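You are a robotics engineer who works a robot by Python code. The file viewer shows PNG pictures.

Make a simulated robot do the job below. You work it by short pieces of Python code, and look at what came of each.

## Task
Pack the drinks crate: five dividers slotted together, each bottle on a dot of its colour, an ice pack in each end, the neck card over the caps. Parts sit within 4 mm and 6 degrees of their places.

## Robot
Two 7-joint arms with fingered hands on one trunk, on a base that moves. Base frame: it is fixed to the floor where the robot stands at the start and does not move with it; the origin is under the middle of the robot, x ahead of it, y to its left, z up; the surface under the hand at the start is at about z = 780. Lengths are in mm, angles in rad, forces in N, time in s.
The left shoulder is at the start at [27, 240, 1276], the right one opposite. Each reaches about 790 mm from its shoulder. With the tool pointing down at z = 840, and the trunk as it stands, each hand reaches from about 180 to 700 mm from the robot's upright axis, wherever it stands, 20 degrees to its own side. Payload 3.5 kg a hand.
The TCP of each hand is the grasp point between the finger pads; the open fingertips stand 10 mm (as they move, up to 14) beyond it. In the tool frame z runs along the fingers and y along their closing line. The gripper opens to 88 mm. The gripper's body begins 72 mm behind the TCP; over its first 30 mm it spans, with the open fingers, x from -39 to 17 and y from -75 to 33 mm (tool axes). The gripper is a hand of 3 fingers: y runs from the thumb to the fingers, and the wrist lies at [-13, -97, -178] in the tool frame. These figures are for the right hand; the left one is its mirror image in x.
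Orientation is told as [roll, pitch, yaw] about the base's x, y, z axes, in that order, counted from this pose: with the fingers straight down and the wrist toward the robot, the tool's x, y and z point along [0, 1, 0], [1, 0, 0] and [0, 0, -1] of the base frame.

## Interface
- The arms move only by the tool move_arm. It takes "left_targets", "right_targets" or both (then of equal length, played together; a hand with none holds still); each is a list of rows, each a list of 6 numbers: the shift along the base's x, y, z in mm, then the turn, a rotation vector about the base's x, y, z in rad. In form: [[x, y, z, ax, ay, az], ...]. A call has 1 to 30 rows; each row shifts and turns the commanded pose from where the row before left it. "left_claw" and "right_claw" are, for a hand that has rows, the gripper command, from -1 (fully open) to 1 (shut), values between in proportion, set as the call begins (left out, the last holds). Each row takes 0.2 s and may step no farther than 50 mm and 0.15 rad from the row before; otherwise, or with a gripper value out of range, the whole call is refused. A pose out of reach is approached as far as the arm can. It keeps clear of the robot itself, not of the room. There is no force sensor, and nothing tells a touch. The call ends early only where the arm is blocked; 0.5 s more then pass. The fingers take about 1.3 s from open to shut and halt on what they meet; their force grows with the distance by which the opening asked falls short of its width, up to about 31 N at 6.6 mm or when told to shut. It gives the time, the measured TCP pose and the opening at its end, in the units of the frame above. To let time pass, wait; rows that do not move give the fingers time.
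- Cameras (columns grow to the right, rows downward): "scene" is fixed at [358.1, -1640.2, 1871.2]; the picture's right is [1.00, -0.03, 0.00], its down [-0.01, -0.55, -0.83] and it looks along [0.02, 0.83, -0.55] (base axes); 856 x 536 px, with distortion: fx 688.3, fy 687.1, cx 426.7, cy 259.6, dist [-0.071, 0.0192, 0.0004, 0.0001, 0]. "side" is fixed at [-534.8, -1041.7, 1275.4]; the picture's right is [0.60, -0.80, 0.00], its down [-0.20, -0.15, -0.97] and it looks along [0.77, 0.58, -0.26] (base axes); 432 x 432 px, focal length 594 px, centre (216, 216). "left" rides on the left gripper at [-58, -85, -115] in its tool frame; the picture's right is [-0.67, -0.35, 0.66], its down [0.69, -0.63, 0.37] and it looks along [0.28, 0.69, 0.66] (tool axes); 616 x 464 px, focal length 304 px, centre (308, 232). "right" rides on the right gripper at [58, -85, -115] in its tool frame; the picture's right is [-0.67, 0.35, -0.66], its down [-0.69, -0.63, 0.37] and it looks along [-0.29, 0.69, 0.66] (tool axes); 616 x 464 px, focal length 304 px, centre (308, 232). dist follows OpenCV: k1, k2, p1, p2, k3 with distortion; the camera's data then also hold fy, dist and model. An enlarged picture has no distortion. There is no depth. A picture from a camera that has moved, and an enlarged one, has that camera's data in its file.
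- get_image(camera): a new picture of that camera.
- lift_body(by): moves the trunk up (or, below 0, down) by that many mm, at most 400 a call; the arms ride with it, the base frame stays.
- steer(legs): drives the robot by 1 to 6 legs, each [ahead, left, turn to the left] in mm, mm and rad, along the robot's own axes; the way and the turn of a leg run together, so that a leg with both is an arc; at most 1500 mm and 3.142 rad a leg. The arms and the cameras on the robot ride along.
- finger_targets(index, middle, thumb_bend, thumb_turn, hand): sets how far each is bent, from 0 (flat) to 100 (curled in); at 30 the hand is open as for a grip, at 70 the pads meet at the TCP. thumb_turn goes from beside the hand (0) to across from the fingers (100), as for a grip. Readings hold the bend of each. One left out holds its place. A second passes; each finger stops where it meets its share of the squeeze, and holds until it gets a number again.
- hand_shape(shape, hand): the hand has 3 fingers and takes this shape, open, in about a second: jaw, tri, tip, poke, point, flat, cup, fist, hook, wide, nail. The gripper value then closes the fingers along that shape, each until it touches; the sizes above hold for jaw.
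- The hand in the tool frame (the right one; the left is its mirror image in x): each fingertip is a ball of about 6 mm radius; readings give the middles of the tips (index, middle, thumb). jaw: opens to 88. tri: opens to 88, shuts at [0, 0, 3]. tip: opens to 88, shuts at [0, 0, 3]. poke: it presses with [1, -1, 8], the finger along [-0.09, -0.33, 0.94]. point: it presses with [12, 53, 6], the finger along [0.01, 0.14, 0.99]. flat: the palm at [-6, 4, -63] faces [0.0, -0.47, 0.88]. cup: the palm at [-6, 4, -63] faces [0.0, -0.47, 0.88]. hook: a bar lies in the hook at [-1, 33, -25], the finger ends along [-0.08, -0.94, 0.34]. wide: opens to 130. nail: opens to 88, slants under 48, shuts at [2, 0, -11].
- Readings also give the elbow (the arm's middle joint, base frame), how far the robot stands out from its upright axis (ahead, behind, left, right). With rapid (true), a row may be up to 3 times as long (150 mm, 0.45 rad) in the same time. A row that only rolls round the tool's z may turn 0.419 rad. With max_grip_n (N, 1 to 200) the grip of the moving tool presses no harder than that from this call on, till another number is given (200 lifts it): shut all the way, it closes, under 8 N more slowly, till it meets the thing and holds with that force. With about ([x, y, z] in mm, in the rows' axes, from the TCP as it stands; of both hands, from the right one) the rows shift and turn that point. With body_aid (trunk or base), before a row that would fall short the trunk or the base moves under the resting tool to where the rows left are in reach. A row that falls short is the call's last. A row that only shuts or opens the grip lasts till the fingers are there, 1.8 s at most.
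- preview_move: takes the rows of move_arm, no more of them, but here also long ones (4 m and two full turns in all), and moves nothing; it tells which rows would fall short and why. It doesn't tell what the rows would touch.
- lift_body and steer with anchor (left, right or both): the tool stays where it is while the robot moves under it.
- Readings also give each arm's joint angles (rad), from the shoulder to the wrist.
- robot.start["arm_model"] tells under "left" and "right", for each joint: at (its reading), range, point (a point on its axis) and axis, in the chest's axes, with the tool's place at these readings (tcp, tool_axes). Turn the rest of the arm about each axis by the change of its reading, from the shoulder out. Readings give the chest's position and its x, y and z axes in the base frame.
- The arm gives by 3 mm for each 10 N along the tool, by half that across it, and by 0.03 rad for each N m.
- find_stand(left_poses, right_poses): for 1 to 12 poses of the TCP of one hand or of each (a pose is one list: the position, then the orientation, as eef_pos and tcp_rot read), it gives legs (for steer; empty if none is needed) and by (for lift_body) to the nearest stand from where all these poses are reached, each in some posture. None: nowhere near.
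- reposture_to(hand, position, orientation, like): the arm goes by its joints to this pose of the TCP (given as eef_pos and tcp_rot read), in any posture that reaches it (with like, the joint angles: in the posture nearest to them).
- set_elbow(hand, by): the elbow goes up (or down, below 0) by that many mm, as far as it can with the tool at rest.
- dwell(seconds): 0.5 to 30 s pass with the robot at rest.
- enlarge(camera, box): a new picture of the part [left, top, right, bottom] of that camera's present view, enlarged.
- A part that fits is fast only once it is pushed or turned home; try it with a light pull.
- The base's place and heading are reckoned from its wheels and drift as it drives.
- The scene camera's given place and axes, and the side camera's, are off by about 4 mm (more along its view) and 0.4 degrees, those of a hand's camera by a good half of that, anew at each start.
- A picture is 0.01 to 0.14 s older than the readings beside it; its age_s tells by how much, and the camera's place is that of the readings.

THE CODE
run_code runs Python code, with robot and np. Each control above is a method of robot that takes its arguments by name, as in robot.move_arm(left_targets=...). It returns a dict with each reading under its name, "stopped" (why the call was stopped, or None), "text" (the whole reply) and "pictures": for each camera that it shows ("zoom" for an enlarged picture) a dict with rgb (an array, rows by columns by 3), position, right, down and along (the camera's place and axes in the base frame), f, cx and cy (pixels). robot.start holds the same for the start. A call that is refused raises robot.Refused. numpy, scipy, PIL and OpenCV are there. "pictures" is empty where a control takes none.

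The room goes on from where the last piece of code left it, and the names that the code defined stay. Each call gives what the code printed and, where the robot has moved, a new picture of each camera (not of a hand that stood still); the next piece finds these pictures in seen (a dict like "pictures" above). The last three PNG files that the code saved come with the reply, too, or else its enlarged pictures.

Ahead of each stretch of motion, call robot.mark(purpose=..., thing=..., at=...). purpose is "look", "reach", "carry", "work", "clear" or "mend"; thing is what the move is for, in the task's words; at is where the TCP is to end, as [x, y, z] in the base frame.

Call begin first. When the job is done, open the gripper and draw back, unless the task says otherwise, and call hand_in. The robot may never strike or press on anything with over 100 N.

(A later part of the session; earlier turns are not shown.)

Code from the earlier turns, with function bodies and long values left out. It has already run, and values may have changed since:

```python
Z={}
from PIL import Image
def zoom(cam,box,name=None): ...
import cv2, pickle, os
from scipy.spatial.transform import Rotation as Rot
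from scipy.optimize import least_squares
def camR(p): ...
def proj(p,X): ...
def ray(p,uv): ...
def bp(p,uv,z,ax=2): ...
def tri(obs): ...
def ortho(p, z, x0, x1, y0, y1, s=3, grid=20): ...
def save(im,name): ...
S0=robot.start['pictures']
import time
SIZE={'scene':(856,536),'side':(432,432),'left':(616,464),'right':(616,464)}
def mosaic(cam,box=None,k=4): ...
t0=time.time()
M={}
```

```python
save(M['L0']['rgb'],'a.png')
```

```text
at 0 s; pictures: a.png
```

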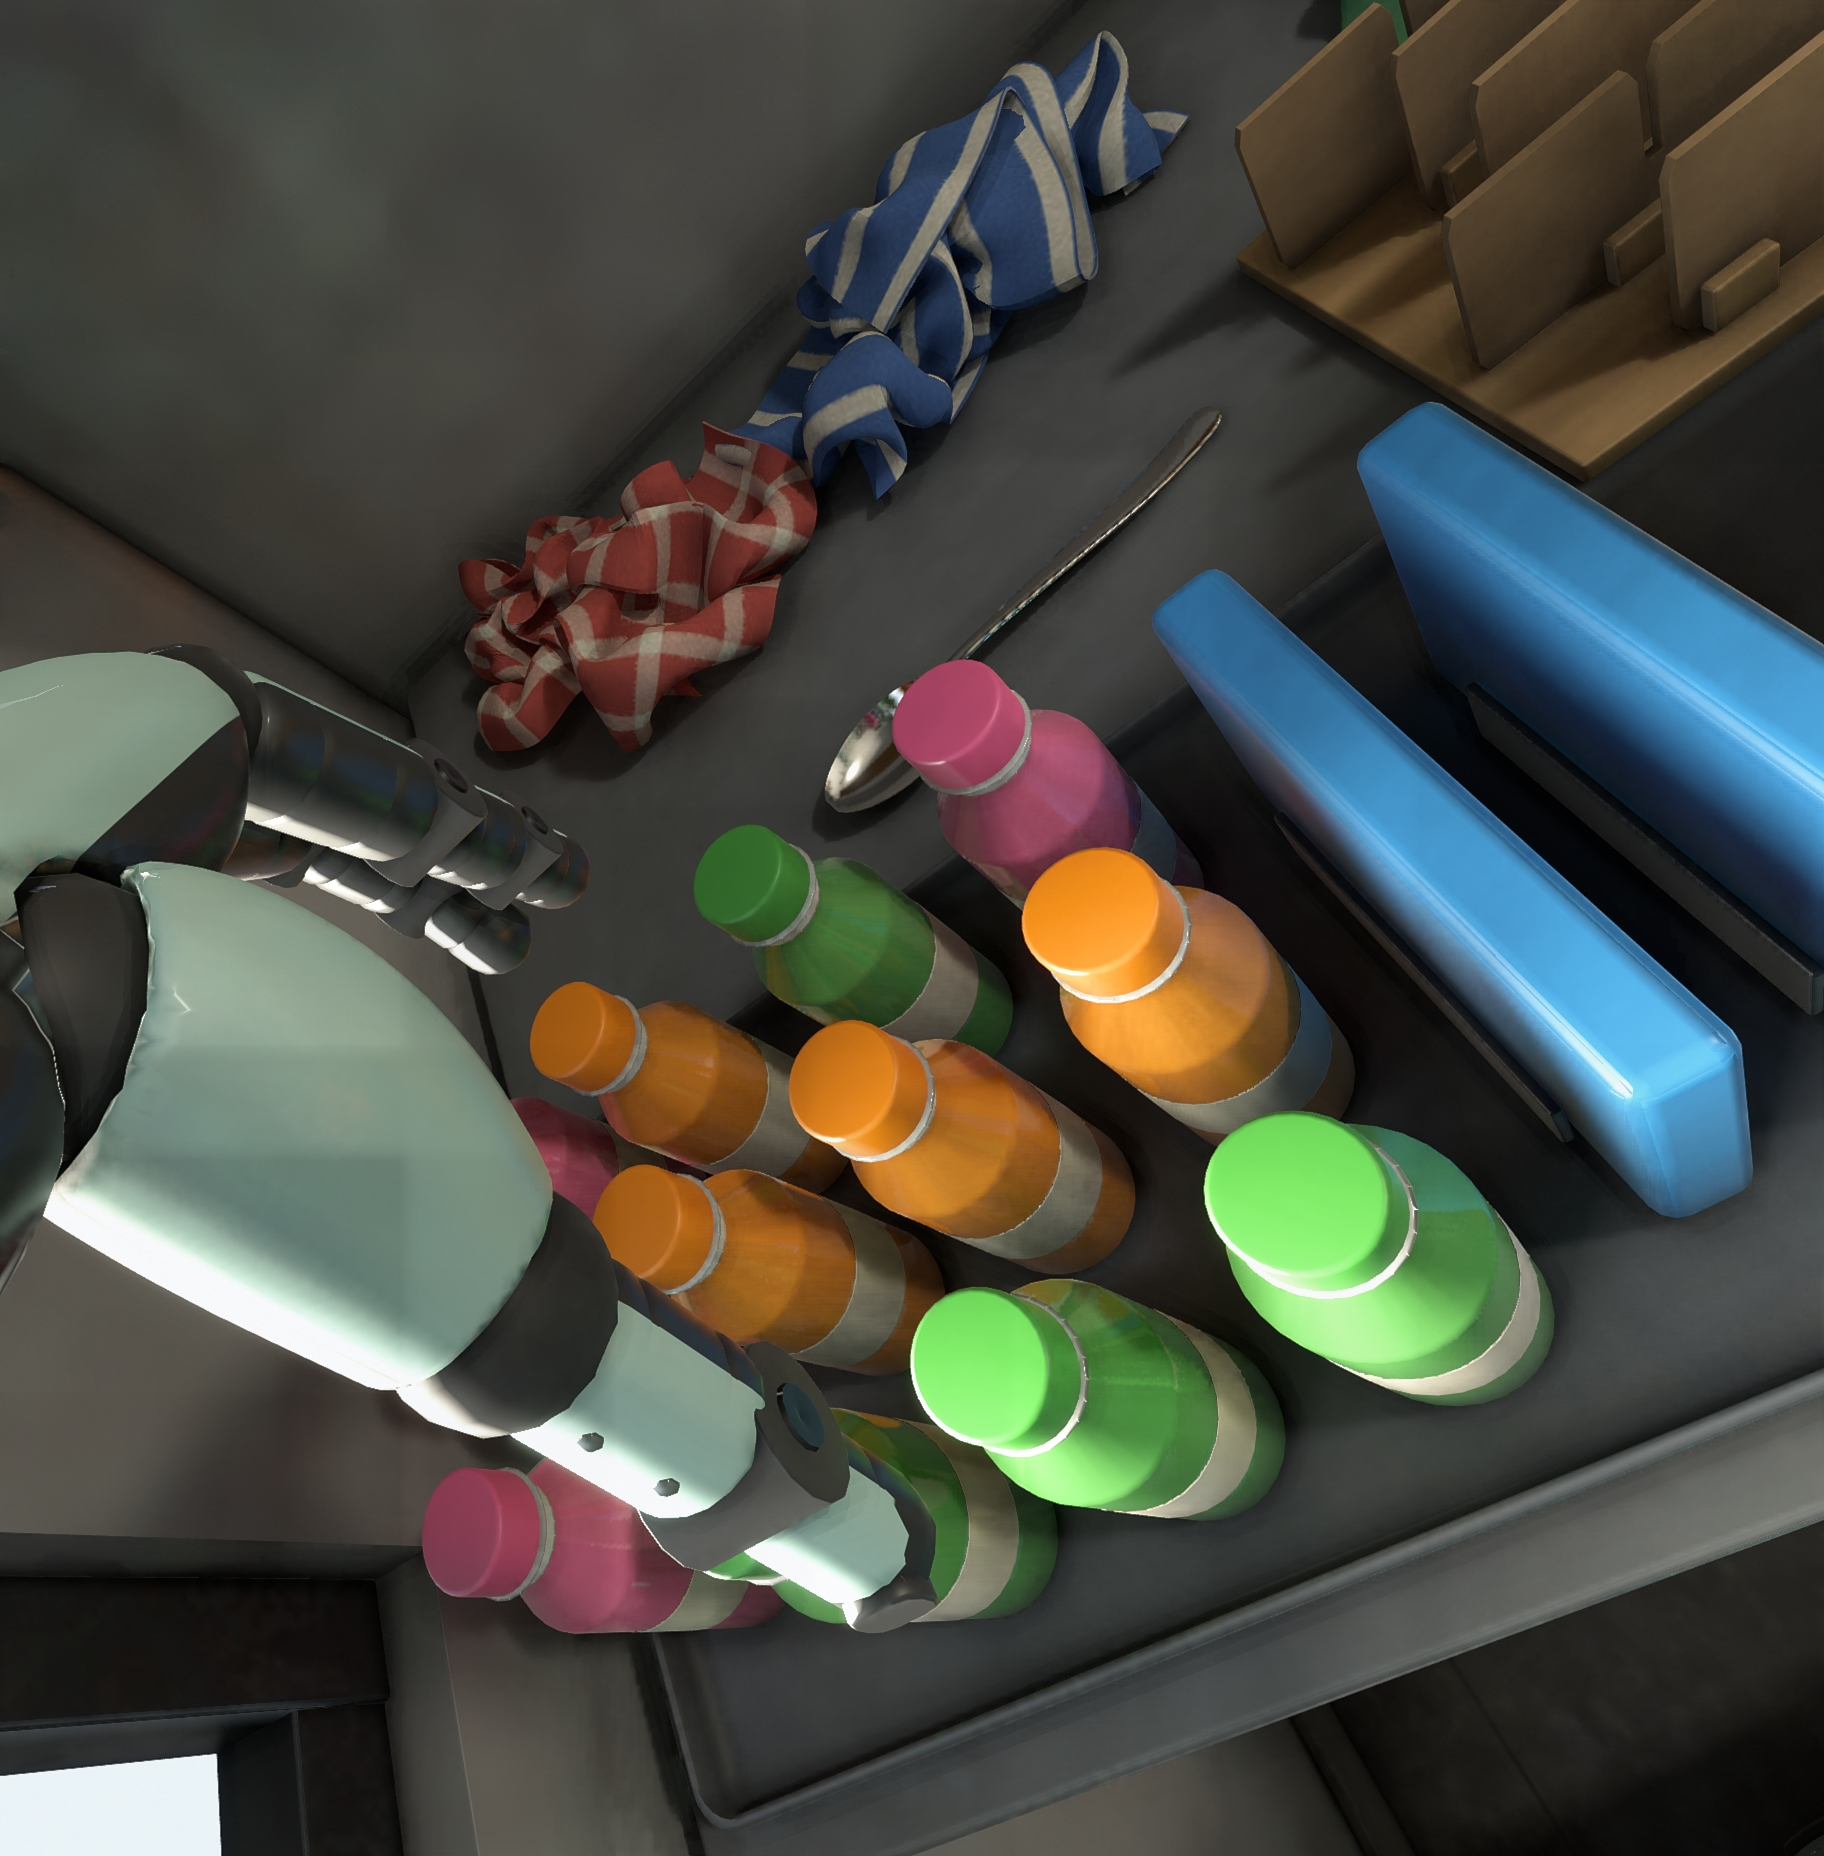

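```python
R_T0=np.array([[0,1,0],[1,0,0],[0,0,-1.]]).T
def toolR(rot): return Rot.from_euler('xyz',rot).as_matrix()@R_T0
def tips(rd,h='right'):
    return np.array(rd[h+'_eef_pos'])+np.array(rd[h+'_fingertips'])@toolR(rd[h+'_tcp_rot']).T
def blob_center(p,uv,z,tol=35):
    # circle fit of a colour blob's outline on the plane z; returns the pixel of its centre
    im=cv2.GaussianBlur(p['rgb'],(0,0),1.0).astype(np.float32)
    ch=im/ (im.sum(-1,keepdims=True)+1e-3)
    c0=bp(p,uv,z); pts=[]
    for a in np.linspace(0,2*np.pi,72,endpoint=False):
        rr=np.arange(13,25,0.1); X=c0+np.stack([rr*np.cos(a),rr*np.sin(a),0*rr],-1); q=proj(p,X).astype(np.float32)
        if q[:,0].min()<2 or q[:,1].min()<2 or q[:,0].max()>im.shape[1]-3 or q[:,1].max()>im.shape[0]-3: continue
        v=cv2.remap(ch,q[None,:,0],q[None,:,1],cv2.INTER_LINEAR)[0]
        g=np.linalg.norm(v[4:]-v[:-4],axis=1); i=g.argmax(); pts.append(X[i+2,:2])
    pts=np.array(pts)
    s=least_squares(lambda w:np.linalg.norm(pts-w[:2],axis=1)-w[2],[c0[0],c0[1],19],loss='cauchy',f_scale=0.2)
    return proj(p,[s.x[0],s.x[1],z]),s.x,np.median(np.abs(s.fun))
OBS={'S0':{},'D0':{},'R0':{},'L0':{}}
OBS['S0'].update(cFL=(314,811),cFR=(203,1227),cBR=(656,1262),cBL=(708,835),bFR=(209,1389),bBR=(650,1423),
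 h00=(807,1315),h02=(1077,1336),h10=(799,1406),h20=(791,1503),h21=(934,1515),h22=(1077,1527),h30=(783,1605),h31=(930,1617),h32=(1078,1630),
 kFL=(753,1273),kBL=(1136,1301),kFR=(716,1646),kBR=(1143,1681),
 b20=(488,364),b30=(553,295),b01=(599,504),b11=(612,435),b21=(625,372),b31=(668,296),b02=(745,512),b12=(757,443),b22=(754,377),b32=(772,319),
 v1L=(814,876),v2L=(891,840),v3L=(963,885),Rt=(409,765),Rm=(681,779),Lt=(368,219),Li=(583,222))
OBS['D0'].update(cFL=(511,640),cFR=(982,817),cBR=(1278,703),cBL=(803,558),bFR=(982,1023),bBR=(1273,890),bFL=(517,819),
 h01=(1326,763),h10=(1348,828),h20=(1451,863),h30=(1561,900),h21=(1526,828),h31=(1633,863),h22=(1595,795),h32=(1703,829),
 kBL=(1387,709),kFR=(1579,933),kBR=(1780,829),
 b00=(316,438),b10=(243,415),b20=(173,393),b30=(137,360),b01=(433,414),b11=(358,391),b21=(288,370),b31=(226,341),b02=(543,390),b12=(468,369),b22=(386,350),b32=(329,330),
 v2L=(882,541),v3L=(972,540),v5L=(1002,505),Rt=(964,312),Rm=(1130,277),Ri=(1097,270),Lt=(174,191))
OBS['R0'].update(cBL=(246,521),h00=(924,1172),h01=(1017,1072),h02=(1095,989),h10=(1029,1288),h11=(1110,1181),h12=(1179,1090),kBL=(1087,912),kFR=(1238,1607),
 v1L=(434,513),v2L=(461,383),v3L=(636,451),v4L=(718,427),v5L=(700,321))
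OBS['L0'].update(b00=(1296,1192),b10=(980,1365),b30=(463,1532),b01=(1092,912),b11=(843,1080),b21=(638,1218),b02=(947,712),b12=(738,874),b22=(568,1030),
 v1L=(1670,156),v2L=(1448,215),v3L=(1477,83),v4L=(1397,53),v5L=(1239,128))
for v,dd in (('R0',dict(d02=(259,941),d12=(417,1100),d22=(566,1250),d32=(706,1390),d11=(197,1250),d21=(374,1414),d31=(539,1567),d20=(120,1630),d01=(20,1075),d30=(322,1790))),('S0',dict(d00=(371,1035),d01=(493,1045),d02=(617,1053),d10=(353,1113),d11=(479,1121),d12=(605,1131)))):
    for n,uv in dd.items():
        q,w,e=blob_center(M[v],uv,786); OBS[v][n]=tuple(q); print(v,n,q,w,round(e,2))
for h in ('right','left'):
    p=M['R0' if h=='right' else 'L0']; print(proj(p,tips(robot.start,h)))
print(proj(M['S0'],tips(robot.start,'right')),proj(M['S0'],tips(robot.start,'left')),proj(M['D0'],tips(robot.start,'right')))
```

```text
R0 d02 [262.76 940.12] [ 450.58 -247.4    18.97] 0.05
R0 d12 [ 420.88 1098.78] [ 443.12 -300.21   19.07] 0.04
R0 d22 [ 568.89 1247.73] [ 435.6  -352.94   18.91] 0.04
R0 d32 [ 708.2  1387.54] [ 428.15 -405.62   19.05] 0.05
R0 d11 [ 202.23 1247.89] [ 390.35 -292.78   19.08] 0.04
R0 d21 [ 378.21 1411.96] [ 382.86 -345.53   19.04] 0.04
R0 d31 [ 542.27 1564.75] [ 375.4  -398.22   18.92] 0.05
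R0 d20 [ 127.01 1628.32] [ 330.08 -338.12   19.1 ] 0.03
R0 d01 [  12.64 1071.39] [ 397.83 -239.94   19.12] 0.03
R0 d30 [ 325.84 1795.8 ] [ 322.65 -390.8    19.02] 0.04
S0 d00 [ 371.03 1035.38] [ 330.32 -193.85   19.22] 0.2
S0 d01 [ 493.15 1044.49] [ 383.66 -201.92   19.39] 0.16
S0 d02 [ 615.65 1053.09] [ 436.84 -209.58   19.03] 0.17
S0 d10 [ 352.86 1112.28] [ 322.78 -248.24   19.47] 0.13
S0 d11 [ 478.63 1121.33] [ 376.34 -255.95   19.45] 0.1
S0 d12 [ 605.08 1130.59] [ 429.87 -263.75   19.53] 0.22
[[1271.44  891.06]
 [1324.59  947.81]
 [ 984.55 1536.39]]
[[ 549.46  902.8 ]
 [ 488.11  959.25]
 [ 838.52 1574.81]]
[[713.82 800.52]
 [718.89 822.82]
 [445.47 808.36]] [[617.67 270.81]
 [619.48 257.57]
 [400.22 264.25]] [[1103.89  268.42]
 [1132.35  274.45]
 [ 969.58  307.89]]
at 0 s; pictures: none, as the robot has not moved
```

```python
CAMOF={'S0':'scene','D0':'side','R0':'right','L0':'left'}
KNOWN={}
tr=tips(robot.start,'right'); tl=tips(robot.start,'left')
KNOWN.update(Ri=tr[0],Rm=tr[1],Rt=tr[2],Li=tl[0],Lt=tl[2])
OBS['R0'].update(Ri=(1272,903),Rm=(1328,963))
OBS['L0'].update(Li=(551,870))
SIG={'Ri':6,'Rm':6,'Rt':5,'Li':6,'Lt':5}
def corr(p,c):
    # c: shift (camera axes) and turn (camera axes)
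    R=camR(p); R2=Rot.from_rotvec(c[3:6]).as_matrix().T@R
    q=dict(p); q['position']=p['position']+R.T@c[:3]; q['right'],q['down'],q['along']=R2
    return q
def frame(x,y,a): 
    return lambda u,v,z: np.array([x+u*np.cos(a)-v*np.sin(a), y+u*np.sin(a)+v*np.cos(a), z])
G0=dict(cx=386.6,cy=-319,ca=-0.14,p=53.3,zf=786,zt=865,zb=780,hw=90,hl=141,kx=560,ky=-510,ka=-0.13,kz=790,kw=80,kl=106,zcap=905,zv=860)
def model(G):
    C=frame(G['cx'],G['cy'],G['ca']); K=frame(G['kx'],G['ky'],G['ka']); P={}
    for i in range(4):
        for j in range(3):
            P['d%d%d'%(i,j)]=C((j-1)*G['p'],(1.5-i)*G['p'],G['zf']); P['h%d%d'%(i,j)]=K((j-1)*G['p'],(1.5-i)*G['p'],G['kz'])
    for n,(a,b) in dict(FL=(-1,1),FR=(-1,-1),BL=(1,1),BR=(1,-1)).items():
        P['c'+n]=C(a*G['hw'],b*G['hl'],G['zt']); P['b'+n]=C(a*G['hw'],b*G['hl'],G['zb']); P['k'+n]=K(a*G['kw'],b*G['kl'],G['kz'])
    return P
def BA(verbose=True):
    cams=['scene','side','right','left']; views=[v for v in OBS if CAMOF[v] in('right','left')]
    gk=list(G0); P0=model(G0)
    free=sorted({n for v in OBS for n in OBS[v] if n not in P0 and n not in KNOWN and sum(n in OBS[w] for w in OBS)>1})
    x0=np.concatenate([np.zeros(24+6*len(views)),[G0[k] for k in gk]]+[tri([(M[v],OBS[v][n]) for v in OBS if n in OBS[v]])[0] for n in free])
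    def un(x):
        c={k:x[6*i:6*i+6] for i,k in enumerate(cams)}; o=24
        e={v:x[o+6*i:o+6*i+6] for i,v in enumerate(views)}; o+=6*len(views)
        G=dict(zip(gk,x[o:o+len(gk)])); o+=len(gk)
        P=model(G); P.update(KNOWN); P.update({n:x[o+3*i:o+3*i+3] for i,n in enumerate(free)})
        return c,e,G,P
    def res(x,rep=False):
        c,e,G,P=un(x); r=[]
        for k in cams:
            s=[4,4,8,.007,.007,.007] if k in('scene','side') else [2.2,2.2,3,.004,.004,.004]
            r.append(c[k]/s)
        for v in views: r.append(e[v]/np.array([.3,.3,.3,.001,.001,.001]))
        for v in OBS:
            q=corr(M[v],c[CAMOF[v]]+e.get(v,0)); ns=[n for n in OBS[v] if n in P]
            d=proj(q,np.array([P[n] for n in ns]))-np.array([OBS[v][n] for n in ns])
            sg=np.array([SIG.get(n,0.6 if n[0]=='d' else 2.0) for n in ns])
            r.append((d/sg[:,None]).ravel())
            if rep: print(v,'rms',np.sqrt((d**2).mean()).round(2),{n:tuple(np.round(a).astype(int).tolist()) for n,a in zip(ns,d) if np.abs(a).max()>4})
        r.append([(P[n][2]-G['zcap'])/0.3 for n in free if n[0]=='b' and n[1].isdigit()])
        r.append([(P[n][2]-G['zv'])/0.7 for n in free if n[0]=='v'])
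        r.append([(G['zb']-780)/3])
        return np.concatenate(r)
    s=least_squares(res,x0,x_scale='jac',loss='soft_l1',f_scale=2)
    c,e,G,P=un(s.x)
    if verbose:
        res(s.x,True); cov=np.linalg.inv(s.jac.T@s.jac); sd=np.sqrt(np.diag(cov)); o=24+6*len(views)
        for i,k in enumerate(cams): print(k,c[k][:3],np.degrees(c[k][3:]),'sd',sd[6*i:6*i+3],np.degrees(sd[6*i+3:6*i+6]))
        print({k:(round(G[k],3),round(sd[o+i],3)) for i,k in enumerate(gk)})
    return c,e,G,P
CC,EE,G,P=BA()
for n in P:
    if n[0] in 'v' or (n[0]=='b' and n[1].isdigit()): print(n,P[n])
```

```text
S0 rms 0.93 {}
D0 rms 0.97 {'Ri': (5, 1)}
R0 rms 0.81 {}
L0 rms 0.87 {}
scene [ 2.31  1.03 -1.62] [-0.61  0.41 -0.21] sd [2.81 2.5  4.36] [0.08 0.09 0.1 ]
side [1.1  1.04 0.75] [ 0.1  -0.01  0.03] sd [2.49 2.14 3.22] [0.09 0.11 0.08]
right [-0.41 -1.75 -0.64] [ 0.08  0.11 -0.17] sd [0.78 0.77 0.97] [0.13 0.13 0.11]
left [-0.35  3.89  2.19] [-0.12 -0.03  0.35] sd [1.01 1.04 1.38] [0.17 0.19 0.12]
{'cx': (np.float64(387.268), np.float64(0.794)), 'cy': (np.float64(-318.374), np.float64(0.667)), 'ca': (np.float64(-0.138), np.float64(0.002)), 'p': (np.float64(52.966), np.float64(0.157)), 'zf': (np.float64(789.13), np.float64(1.103)), 'zt': (np.float64(863.309), np.float64(0.937)), 'zb': (np.float64(781.903), np.float64(1.112)), 'hw': (np.float64(85.579), np.float64(0.32)), 'hl': (np.float64(140.708), np.float64(0.459)), 'kx': (np.float64(558.524), np.float64(1.036)), 'ky': (np.float64(-505.523), np.float64(0.949)), 'ka': (np.float64(-0.14), np.float64(0.003)), 'kz': (np.float64(791.494), np.float64(1.097)), 'kw': (np.float64(75.597), np.float64(0.384)), 'kl': (np.float64(102.462), np.float64(0.434)), 'zcap': (np.float64(908.54), np.float64(0.968)), 'zv': (np.float64(848.255), np.float64(1.129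))}
b00 [386.38  24.71 908.56]
b01 [453.01  15.03 908.49]
b02 [520.26   5.25 908.55]
b10 [395.68  89.   908.52]
b11 [462.77  79.22 908.59]
b12 [531.28  70.68 908.52]
b20 [404.96 152.79 908.51]
b21 [472.54 142.56 908.59]
b22 [535.09 136.75 908.54]
b30 [439.59 225.59 908.53]
b31 [498.08 223.32 908.53]
b32 [548.92 197.48 908.56]
v1L [ 537.47 -199.47  848.  ]
v2L [ 573.41 -173.53  848.34]
v3L [ 600.39 -208.44  848.36]
v4L [ 632.01 -213.08  848.26]
v5L [ 660.3  -182.73  848.31]
at 0 s; pictures: none, as the robot has not moved
```

```python
def cal(v):
    p=M[v] if isinstance(v,str) else v
    cam=CAMOF[v] if isinstance(v,str) else p['cam']
    return corr(p,CC[cam]+(EE.get(v,0) if isinstance(v,str) else 0))
def Cw(u,v,z): 
    a=G['ca']; u=np.asarray(u,float); v=np.asarray(v,float)
    return np.stack(np.broadcast_arrays(G['cx']+u*np.cos(a)-v*np.sin(a),G['cy']+u*np.sin(a)+v*np.cos(a),z),-1)
def Ci(X):
    X=np.asarray(X,float); a=G['ca']; dx=X[...,0]-G['cx']; dy=X[...,1]-G['cy']
    return np.stack([dx*np.cos(a)+dy*np.sin(a),-dx*np.sin(a)+dy*np.cos(a),X[...,2]],-1)
def rect(p,ax,val,a0,a1,b0,b1,s=5,grid=10,gain=1.0,lines=False):
    # plane in crate axes. ax 'z': columns v (left=+), rows u (up=+); 'u': columns v, rows z; 'v': columns u (right=+), rows z
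    A=np.arange(a0,a1,1/s) if ax=='v' else np.arange(a1,a0,-1/s)
    B=np.arange(b1,b0,-1/s); AA,BB=np.meshgrid(A,B)
    X=Cw(BB,AA,val) if ax=='z' else (Cw(val+0*AA,AA,BB) if ax=='u' else Cw(AA,val+0*AA,BB))
    uv=proj(p,X).astype(np.float32)
    im=cv2.remap(np.ascontiguousarray(p['rgb']),uv[...,0],uv[...,1],cv2.INTER_CUBIC)
    im=(255*((im/255.)**(1/gain))).clip(0,255).astype(np.uint8)
    ov=im.copy()
    for b in np.arange(np.ceil(b0/grid)*grid,b1,grid):
        r=int(round((b1-b)*s)); cv2.line(ov,(0,r),(im.shape[1] if lines else 8,r),(0,255,255),1); cv2.putText(im,'%d'%b,(10,r+4),0,0.4,(255,255,0),1); cv2.putText(ov,'%d'%b,(10,r+4),0,0.4,(255,255,0),1)
    for a in np.arange(np.ceil(a0/grid)*grid,a1,grid):
        c=int(round(((a-a0) if ax=='v' else (a1-a))*s)); cv2.line(ov,(c,0),(c,im.shape[0] if lines else 8),(0,255,255),1); cv2.putText(im,'%d'%a,(c-12,22),0,0.4,(255,255,0),1); cv2.putText(ov,'%d'%a,(c-12,22),0,0.4,(255,255,0),1)
    return cv2.addWeighted(im,0.65,ov,0.35,0) if lines else ov
for n in P:
    if n[0] in 'v' : print(n,Ci(P[n]))
R0=cal('R0'); S0c=cal('S0'); D0=cal('D0'); L0=cal('L0')
save(rect(R0,'z',848.3,-130,130,115,275,s=6,gain=1.4,lines=True),'a.png')
save(np.vstack([rect(R0,'u',131,-90,160,780,860,s=6,gain=1.4,lines=True),rect(R0,'u',162.8,-90,160,780,860,s=6,gain=1.4,lines=True),rect(R0,'u',72,-125,125,780,870,s=6,gain=1.4,lines=True)]),'b.png')
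save(rect(R0,'z',858,-150,150,-90,95,s=6,gain=1.4,lines=True),'c.png')
```

```text
v1L [132.43 138.43 848.  ]
v2L [164.46 169.06 848.34]
v3L [195.98 138.19 848.36]
v4L [227.93 137.94 848.26]
v5L [251.79 171.9  848.31]
at 0 s; pictures: a.png, b.png, c.png
```

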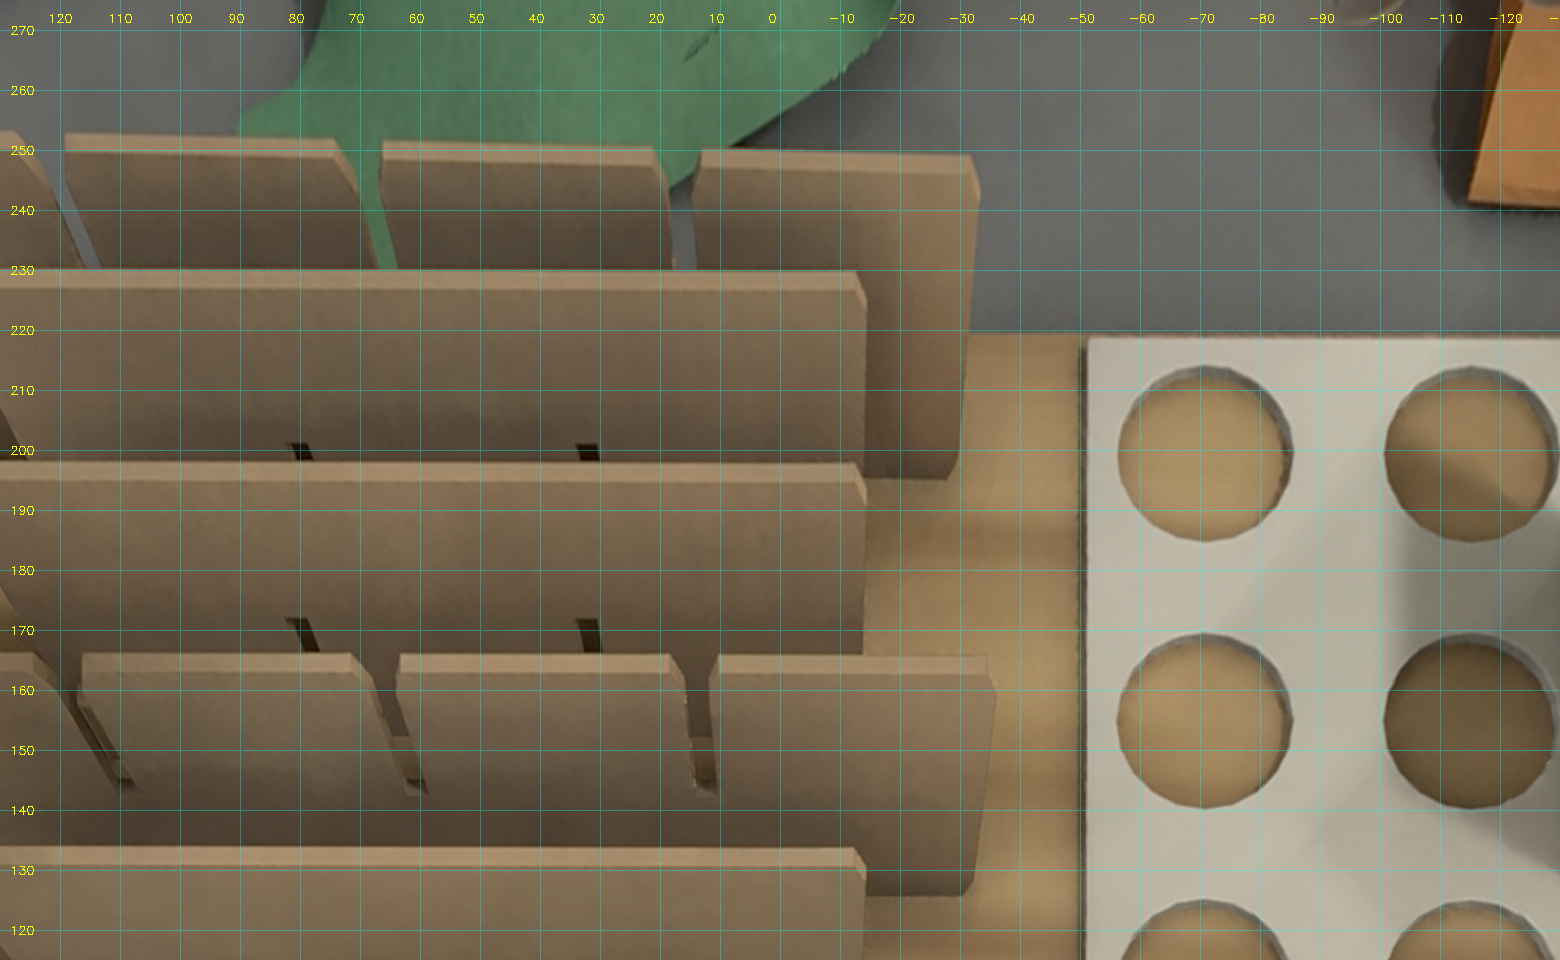

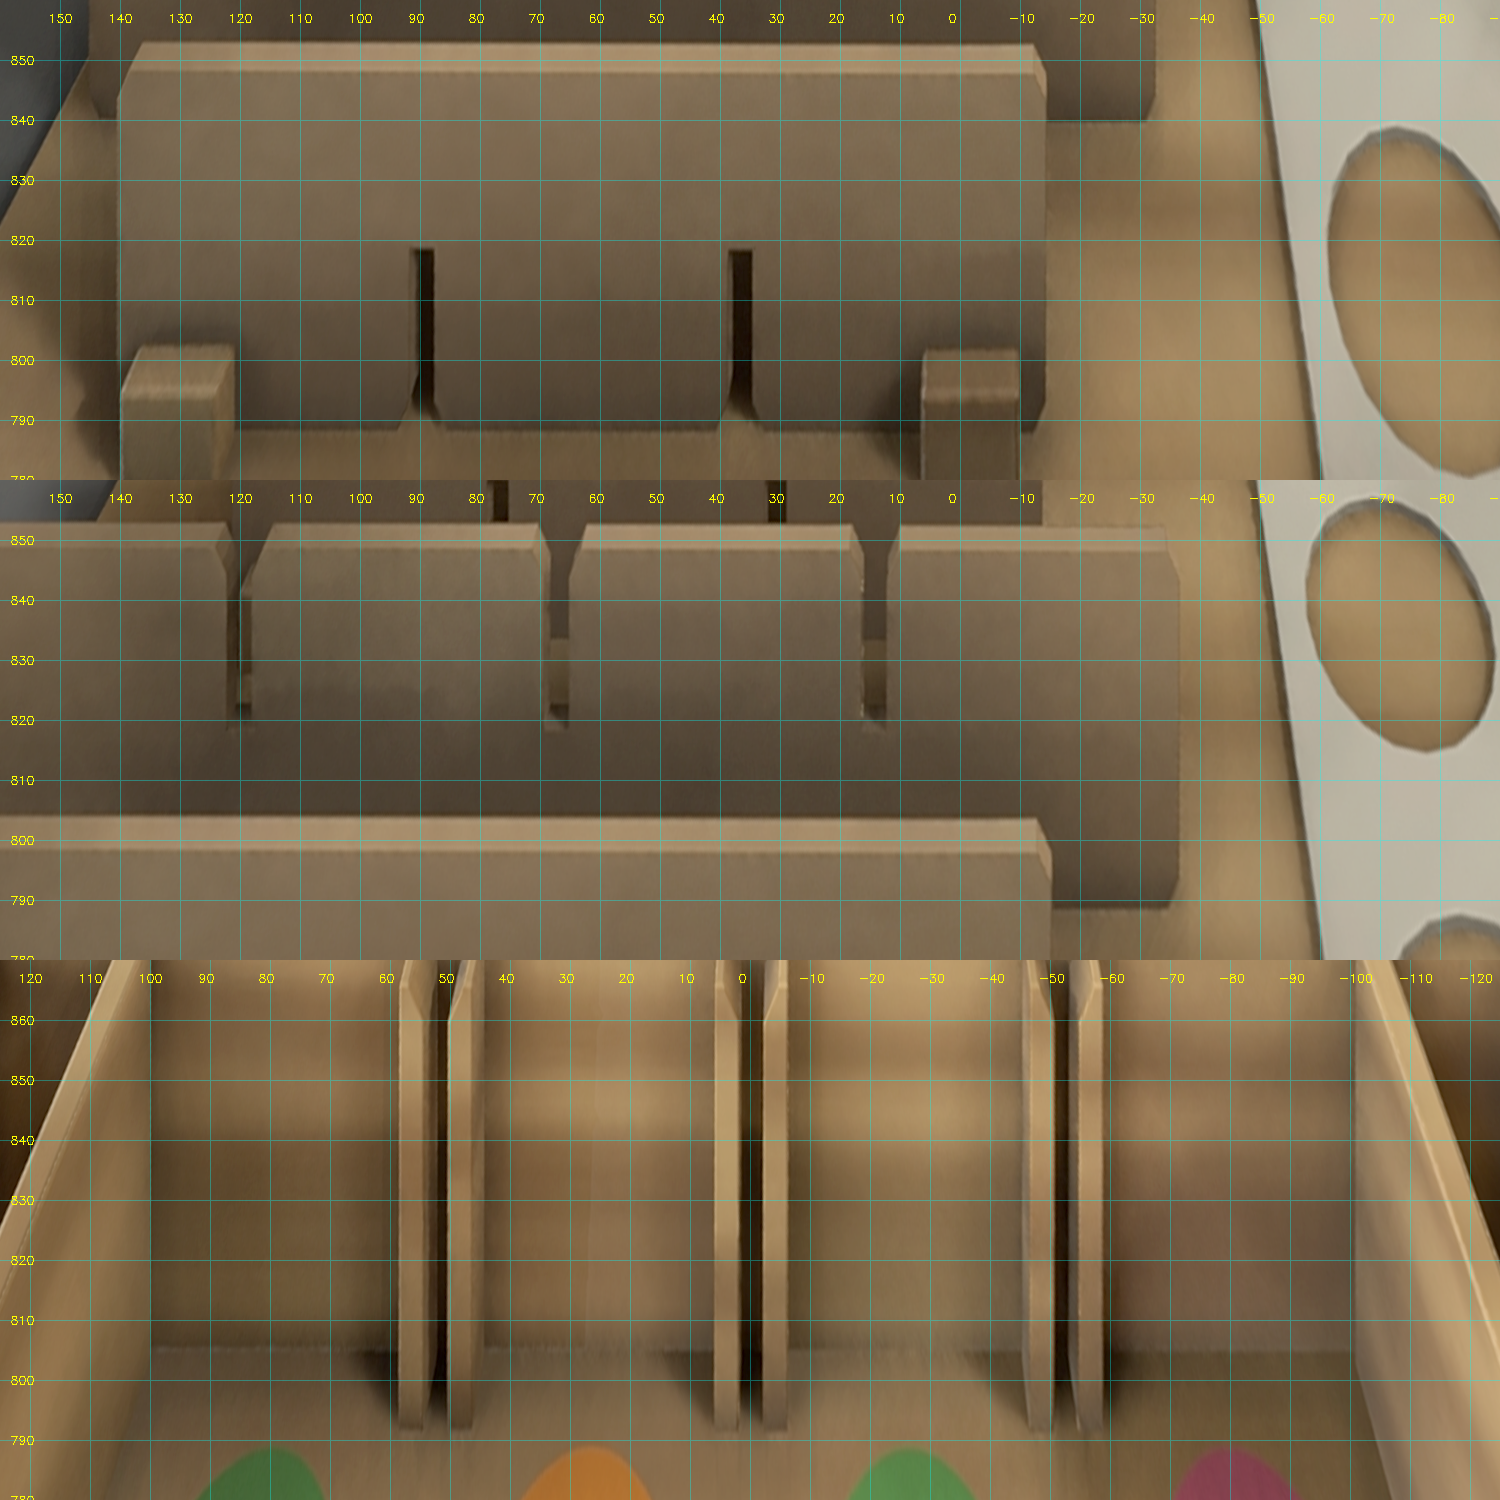

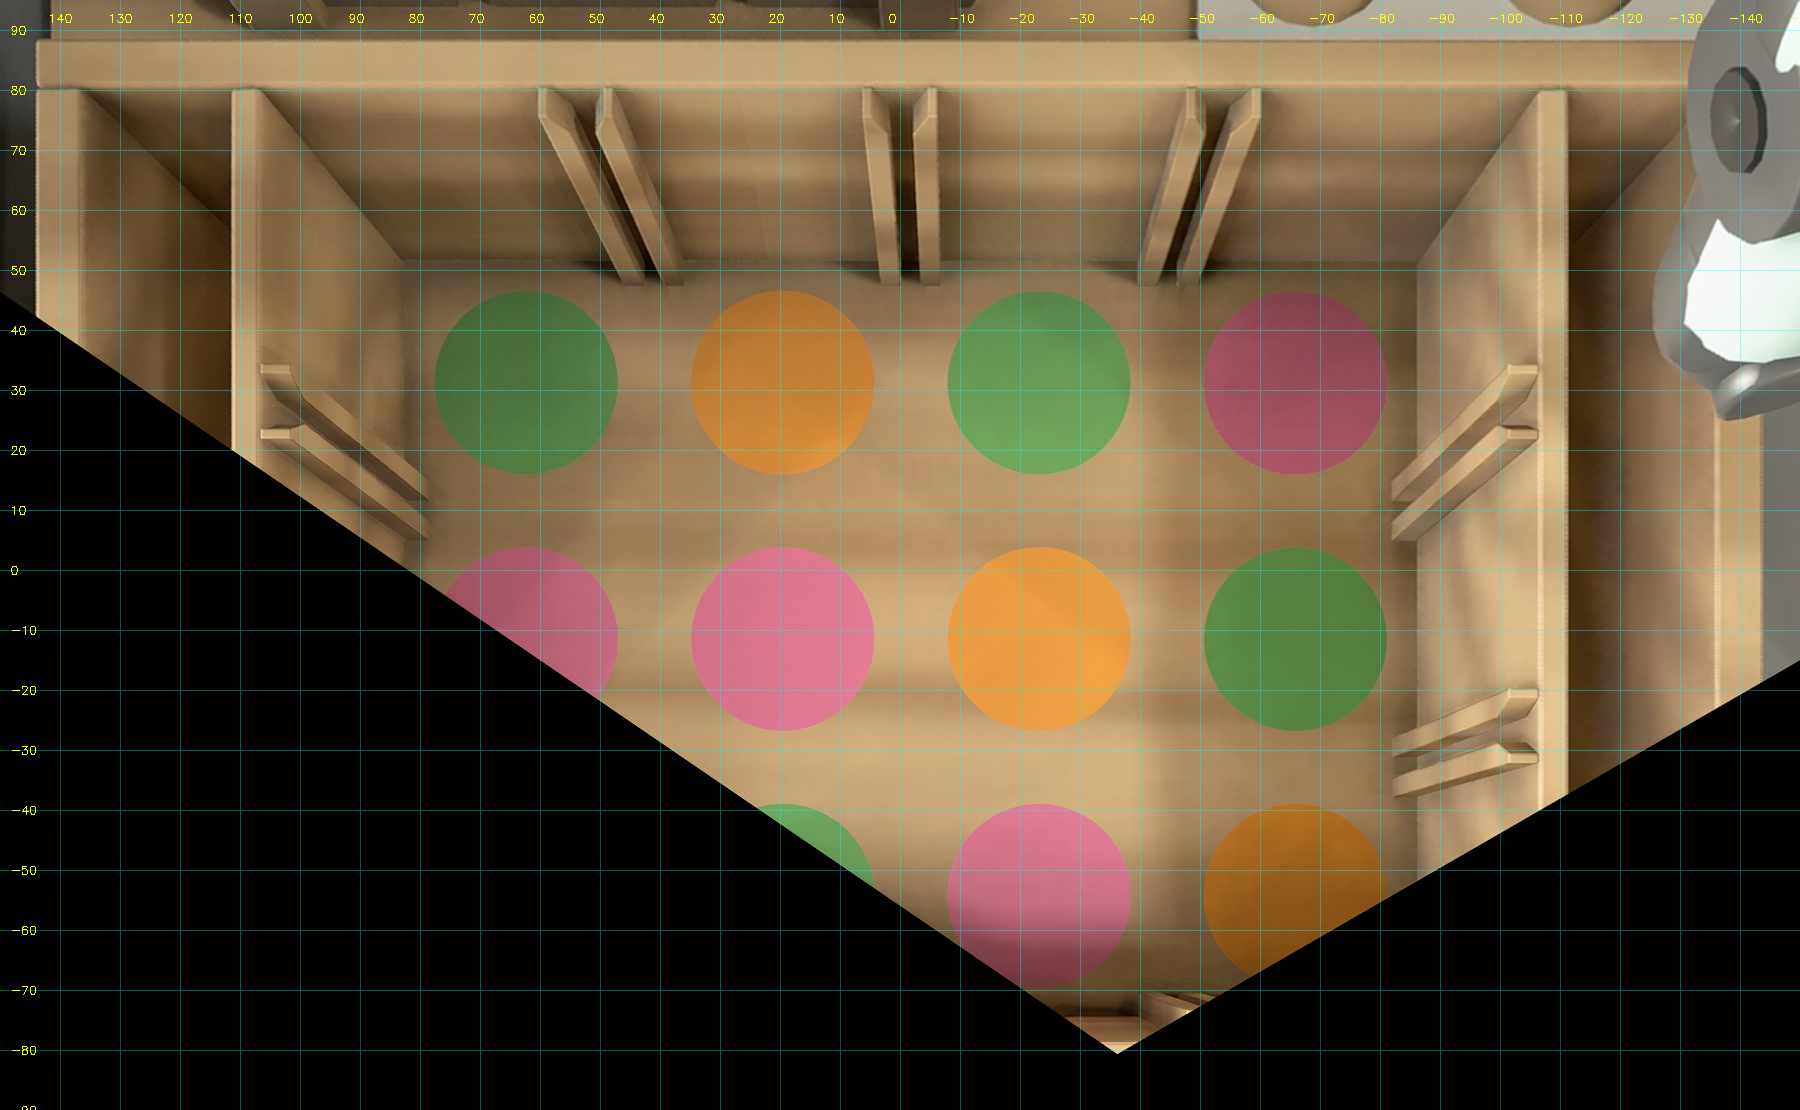

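```python
im=M['S0']['rgb'][900:1300,740:1180]; im=(255*(im/255.)**0.6).astype(np.uint8)
save(cv2.resize(im,None,fx=3,fy=3,interpolation=cv2.INTER_CUBIC),'a.png')
save(np.hstack([rect(L0,'z',848.3,90,200,115,275,s=6,gain=1.6,lines=True),rect(L0,'z',788.5,90,200,115,275,s=6,gain=1.6,lines=True)]),'b.png')
print('shelf corner',[bp(S0c,(982,953),z) for z in (1200,1250,1300)])
sh=tri([(corr(S0['scene'],CC['scene']),(511.5,50)),(corr(S0['side'],CC['side']),(107,50))]); print(sh)
print(bp(S0c,(982,953),sh[0][2]))
ST=dict(robot.start)
def rowsto(p0,R0_,p1,R1): return [list(np.array(p1)-p0)+list(Rot.from_matrix(R1@R0_.T).as_rotvec())]
a=G['ca']
def pv(seq,h='right',st=None):
    st=st or ST
    p=np.array(st[h+'_eef_pos']); R=toolR(st[h+'_tcp_rot']); rows=[]
    for q,rot in seq:
        R1=toolR(rot); rows+=rowsto(p,R,q,R1); p=np.array(q); R=R1
    r=robot.preview_move(**{h+'_targets':[[float(x) for x in w] for w in rows]}); print(r['text']); return r
r=pv([(Cw(250,67,900),[0,0,a]),(Cw(250,67,838),[0,0,a]),(Cw(250,67,930),[0,0,a]),(Cw(26.5,0,930),[0,0,a]),(Cw(26.5,0,838),[0,0,a])])
print(r.keys())
for s in (1,-1):
    r=pv([(Cw(132,63,930),[0,0,a]),(Cw(0,53,930),[0,0,a+s*np.pi/2]),(Cw(0,53,838),[0,0,a+s*np.pi/2]),(Cw(0,-53,838),[0,0,a+s*np.pi/2]),(Cw(0,-122,880),[0,0,a+s*np.pi/2]),(Cw(0,122,880),[0,0,a+s*np.pi/2]),([430,-45,880],[0,0,a+s*np.pi/2])])
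for yw in (0,0.8,1.43):
    r=pv([([386,25,960],[0,0,yw]),([386,25,900],[0,0,yw]),([405,152,900],[0,0,yw]),([440,225,900],[0,0,yw]),([549,197,900],[0,0,yw])])
```

```text
shelf corner [array([ 519.27, -734.09, 1200.  ]), array([ 507.43, -801.74, 1250.  ]), array([ 495.59, -869.38, 1300.  ])]
(array([ 657.  ,  239.55, 1299.49]), [np.float64(1.5917287178151645), np.float64(1.59172871781512)])
[ 495.71 -868.7  1299.49]
every row is in reach
right fingertips at the last pose, as now bent (base frame): [[461.0, -323.0, 837.0], [460.0, -337.0, 836.0], [362.0, -314.0, 838.0]]
dict_keys(['stopped', 'text', 'every row is in reach', 'right fingertips at the last pose, as now bent (base frame)', 'pictures'])
every row is in reach
right fingertips at the last pose, as now bent (base frame): [[430.0, 5.0, 879.0], [444.0, 4.0, 878.0], [421.0, -94.0, 880.0]]
right hand would fall short: row 2, 6, 7 (row 2: the arm would meet the robot's body; short by 3.0 mm and 0.035 rad; the last pose is in reach with the trunk moved by -100.0 mm; with body_aid the robot looks for a place from which the rows are in reach)
right fingertips at the last pose, as now bent (base frame): [[426.0, -93.0, 879.0], [412.0, -92.0, 878.0], [435.0, 5.0, 880.0]]
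right hand would fall short: row 1, 2, 3, 4, 5 (row 1: the arm would meet the other arm; short by 62.0 mm and 0.0 rad; the last pose is in reach with the trunk moved by -200.0 mm; with body_aid the robot looks for a place from which the rows are in reach)
right fingertips at the last pose, as now bent (base frame): [[596.0, 203.0, 899.0], [597.0, 189.0, 898.0], [497.0, 198.0, 900.0]]
right hand would fall short: row 3, 4, 5 (row 3: the arm would meet the other arm; short by 65.0 mm and 0.0 rad; the last pose is in reach with the trunk moved by -150.0 mm; with body_aid the robot looks for a place from which the rows are in reach)
right fingertips at the last pose, as now bent (base frame): [[578.0, 236.0, 899.0], [589.0, 227.0, 898.0], [512.0, 162.0, 900.0]]
right hand would fall short: row 3, 4, 5 (row 3: the arm would meet the other arm; short by 42.0 mm and 0.0 rad; the last pose is in reach with the trunk moved by -250.0 mm; with body_aid the robot looks for a place from which the rows are in reach)
right fingertips at the last pose, as now bent (base frame): [[549.0, 247.0, 899.0], [563.0, 246.0, 898.0], [540.0, 148.0, 900.0]]
at 0 s; pictures: scene, side, a.png, b.png
```

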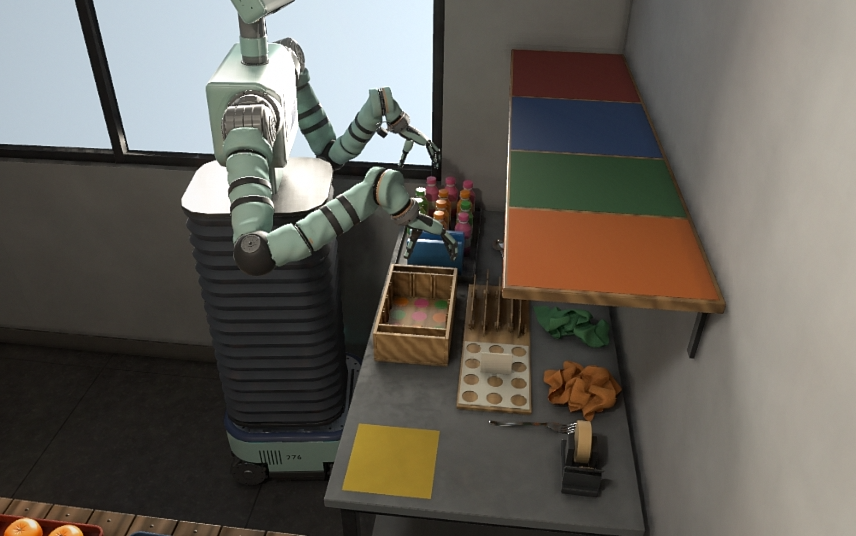

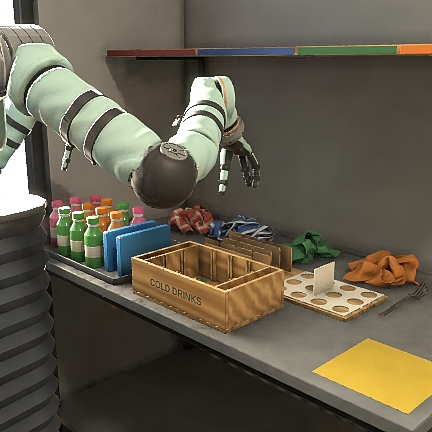

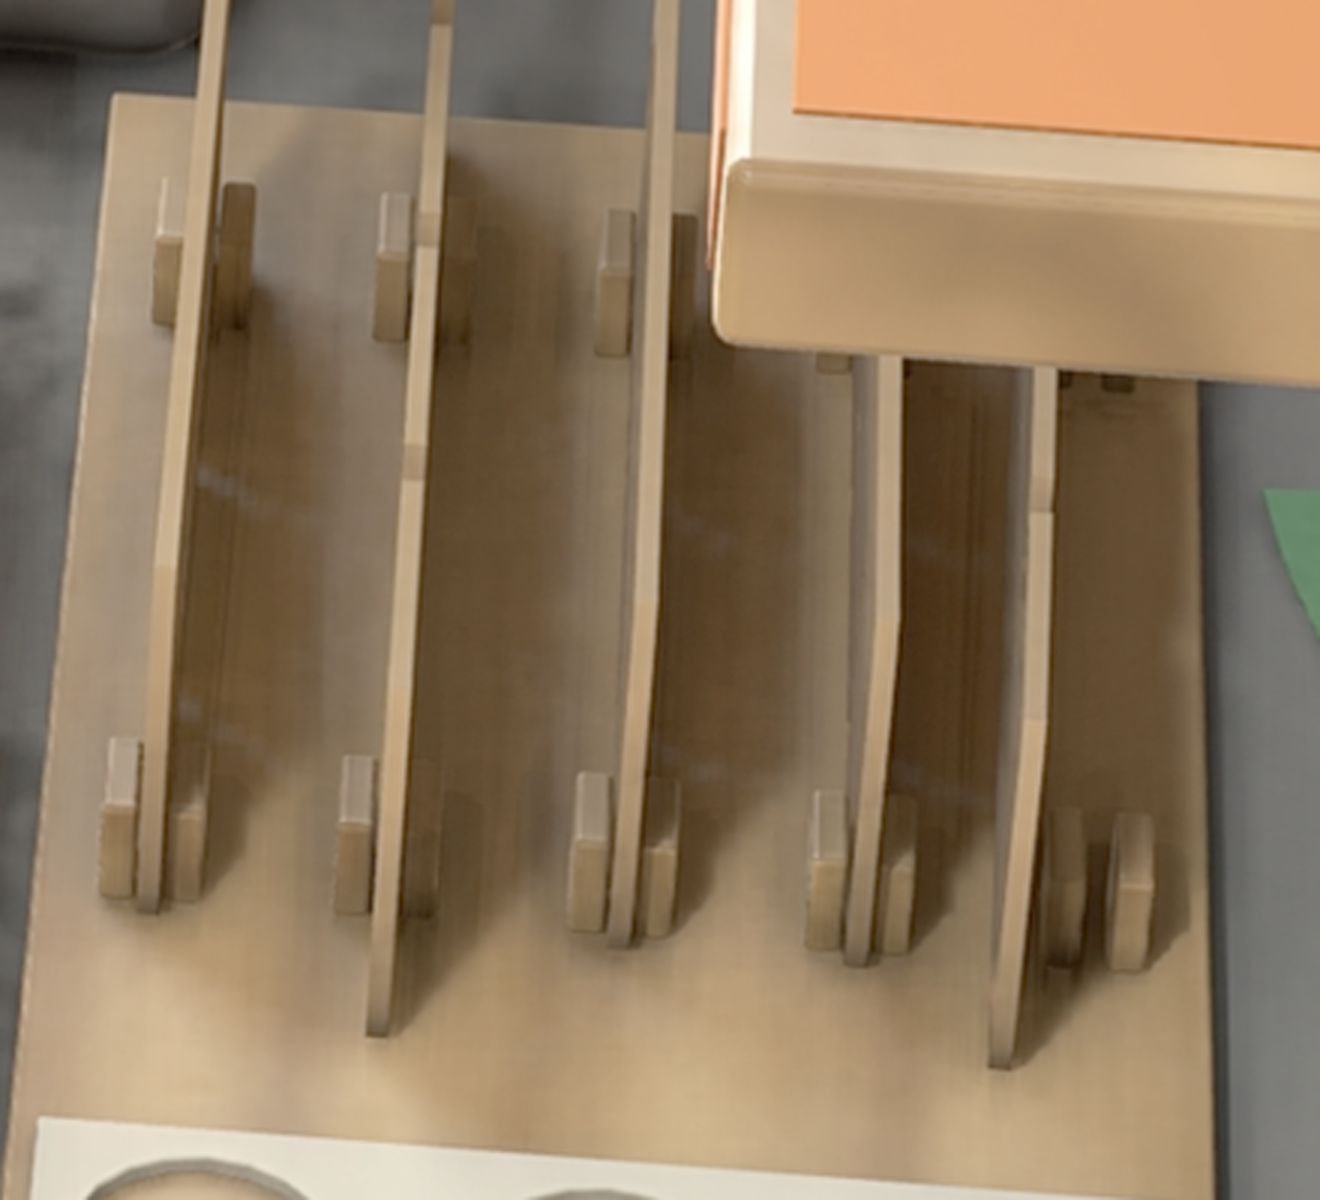

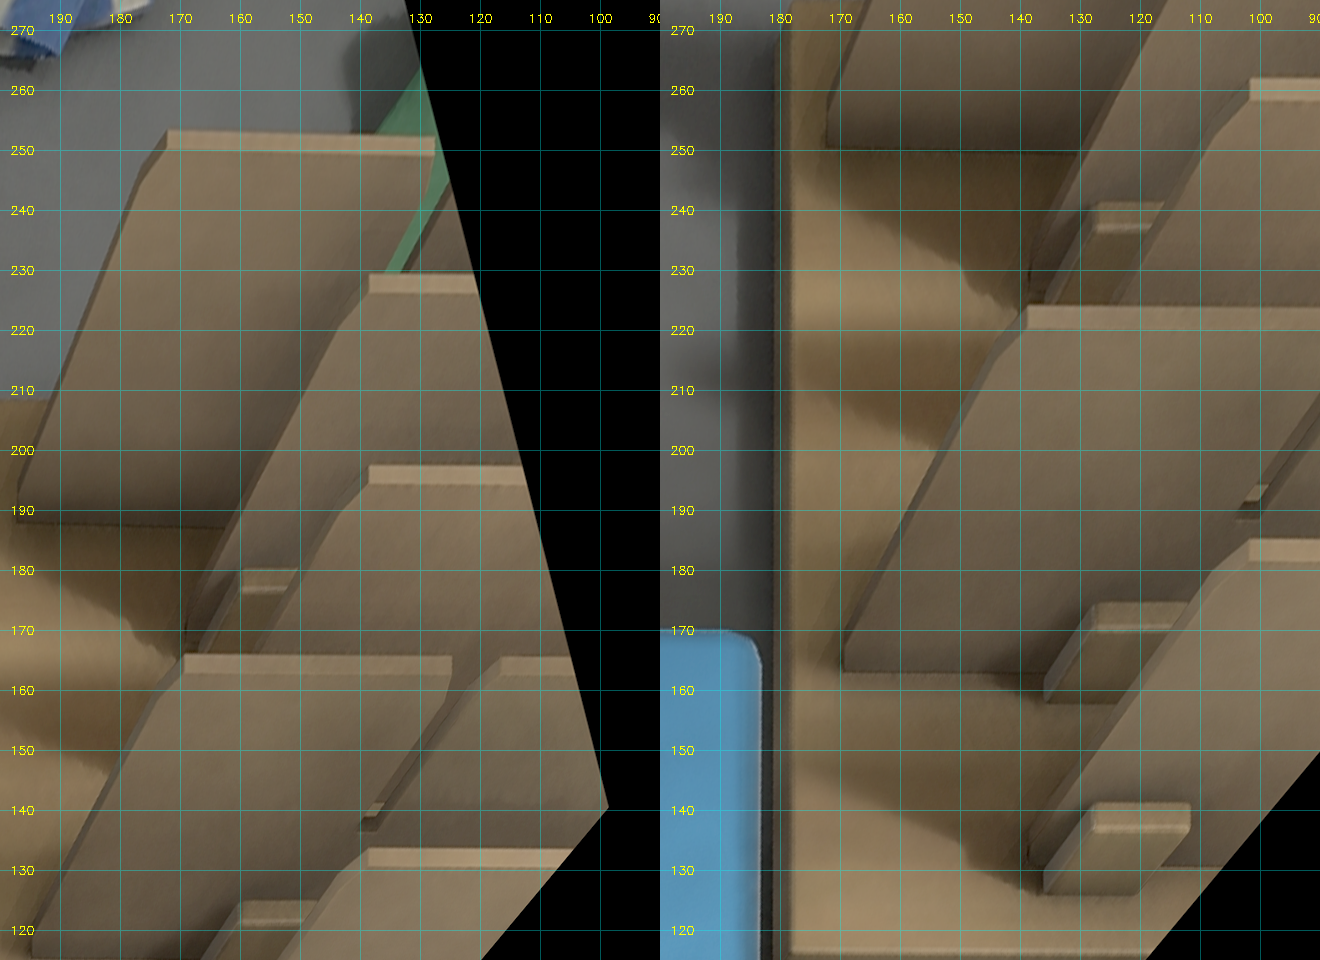

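```python
def fs(h,poses):
    r=robot.find_stand(**{h+'_poses':[[float(x) for x in list(p)+[0,0,yw]] for p,yw in poses]}); return r['text'].replace('\n',' | ')
for n in ['b00','b02','b12','b20','b21','b22','b30','b31','b32']:
    for yw in (0.7,1.2):
        q=P[n].copy(); print('R',n,yw,fs('right',[(q+[0,0,-10],yw),(q+[0,0,135],yw)]))
for n in ['d00','d01','d02','d10','d11','d12','d20','d21','d22','d30','d31','d32']:
    for yw in (-0.92,):
        q=P[n].copy(); print('L',n,yw,fs('left',[(q+[0,0,115],yw),(q+[0,0,250],yw)]))
# wall
print(Ci(bp(L0,(410,715),781)),Ci(bp(S0c,(900,490),781)),bp(S0c,(900,490),781))
```

```text
R b00 0.7 legs: [] | by: 0.0
R b00 1.2 legs: [] | by: 0.0
R b02 0.7 legs: [] | by: -100.0
R b02 1.2 legs: [[75.0, 0.0, 0.0]] | by: 0.0
R b12 0.7 legs: [[75.0, 75.0, 0.0]] | by: 0.0
R b12 1.2 legs: [[75.0, 0.0, 0.0]] | by: -100.0
R b20 0.7 legs: [] | by: -300.0
R b20 1.2 legs: [[0.0, 75.0, 0.0]] | by: 0.0
R b21 0.7 legs: [[0.0, 75.0, 0.0]] | by: -100.0
R b21 1.2 legs: [[75.0, 75.0, 0.0]] | by: 0.0
R b22 0.7 legs: [[0.0, 0.0, 0.262]] | by: -100.0
R b22 1.2 legs: [[75.0, 75.0, 0.0]] | by: -100.0
R b30 0.7 legs: [[0.0, 75.0, 0.0]] | by: -200.0
R b30 1.2 legs: [[0.0, 75.0, 0.0]] | by: -200.0
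R b31 0.7 legs: [[75.0, 75.0, 0.0]] | by: -200.0
R b31 1.2 legs: [[75.0, 75.0, 0.0]] | by: -200.0
R b32 0.7 legs: [[75.0, 75.0, 0.0]] | by: -200.0
R b32 1.2 legs: [[75.0, 0.0, 0.0], [0.0, 0.0, 0.262]] | by: -200.0
L d00 -0.92 legs: [[0.0, -75.0, 0.0]] | by: 0.0
L d01 -0.92 legs: [[75.0, -75.0, 0.0]] | by: 0.0
L d02 -0.92 legs: [[75.0, -75.0, 0.0]] | by: -100.0
L d10 -0.92 legs: [[0.0, -150.0, 0.0]] | by: 0.0
L d11 -0.92 legs: [[75.0, -150.0, 0.0]] | by: 0.0
L d12 -0.92 legs: [[75.0, -150.0, 0.0]] | by: 0.0
L d20 -0.92 legs: [[0.0, -150.0, 0.0]] | by: 0.0
L d21 -0.92 legs: [[75.0, -150.0, 0.0]] | by: 0.0
L d22 -0.92 legs: [[75.0, -150.0, 0.0]] | by: -100.0
L d30 -0.92 legs: [[0.0, -225.0, 0.0]] | by: 0.0
L d31 -0.92 legs: [[75.0, -225.0, 0.0]] | by: 0.0
L d32 -0.92 legs: [[75.0, -225.0, 0.0]] | by: 0.0
[464.64 593.17 781.  ] [158.81 591.82 781.  ] [625.95 245.99 781.  ]
at 0 s; pictures: scene, side
```

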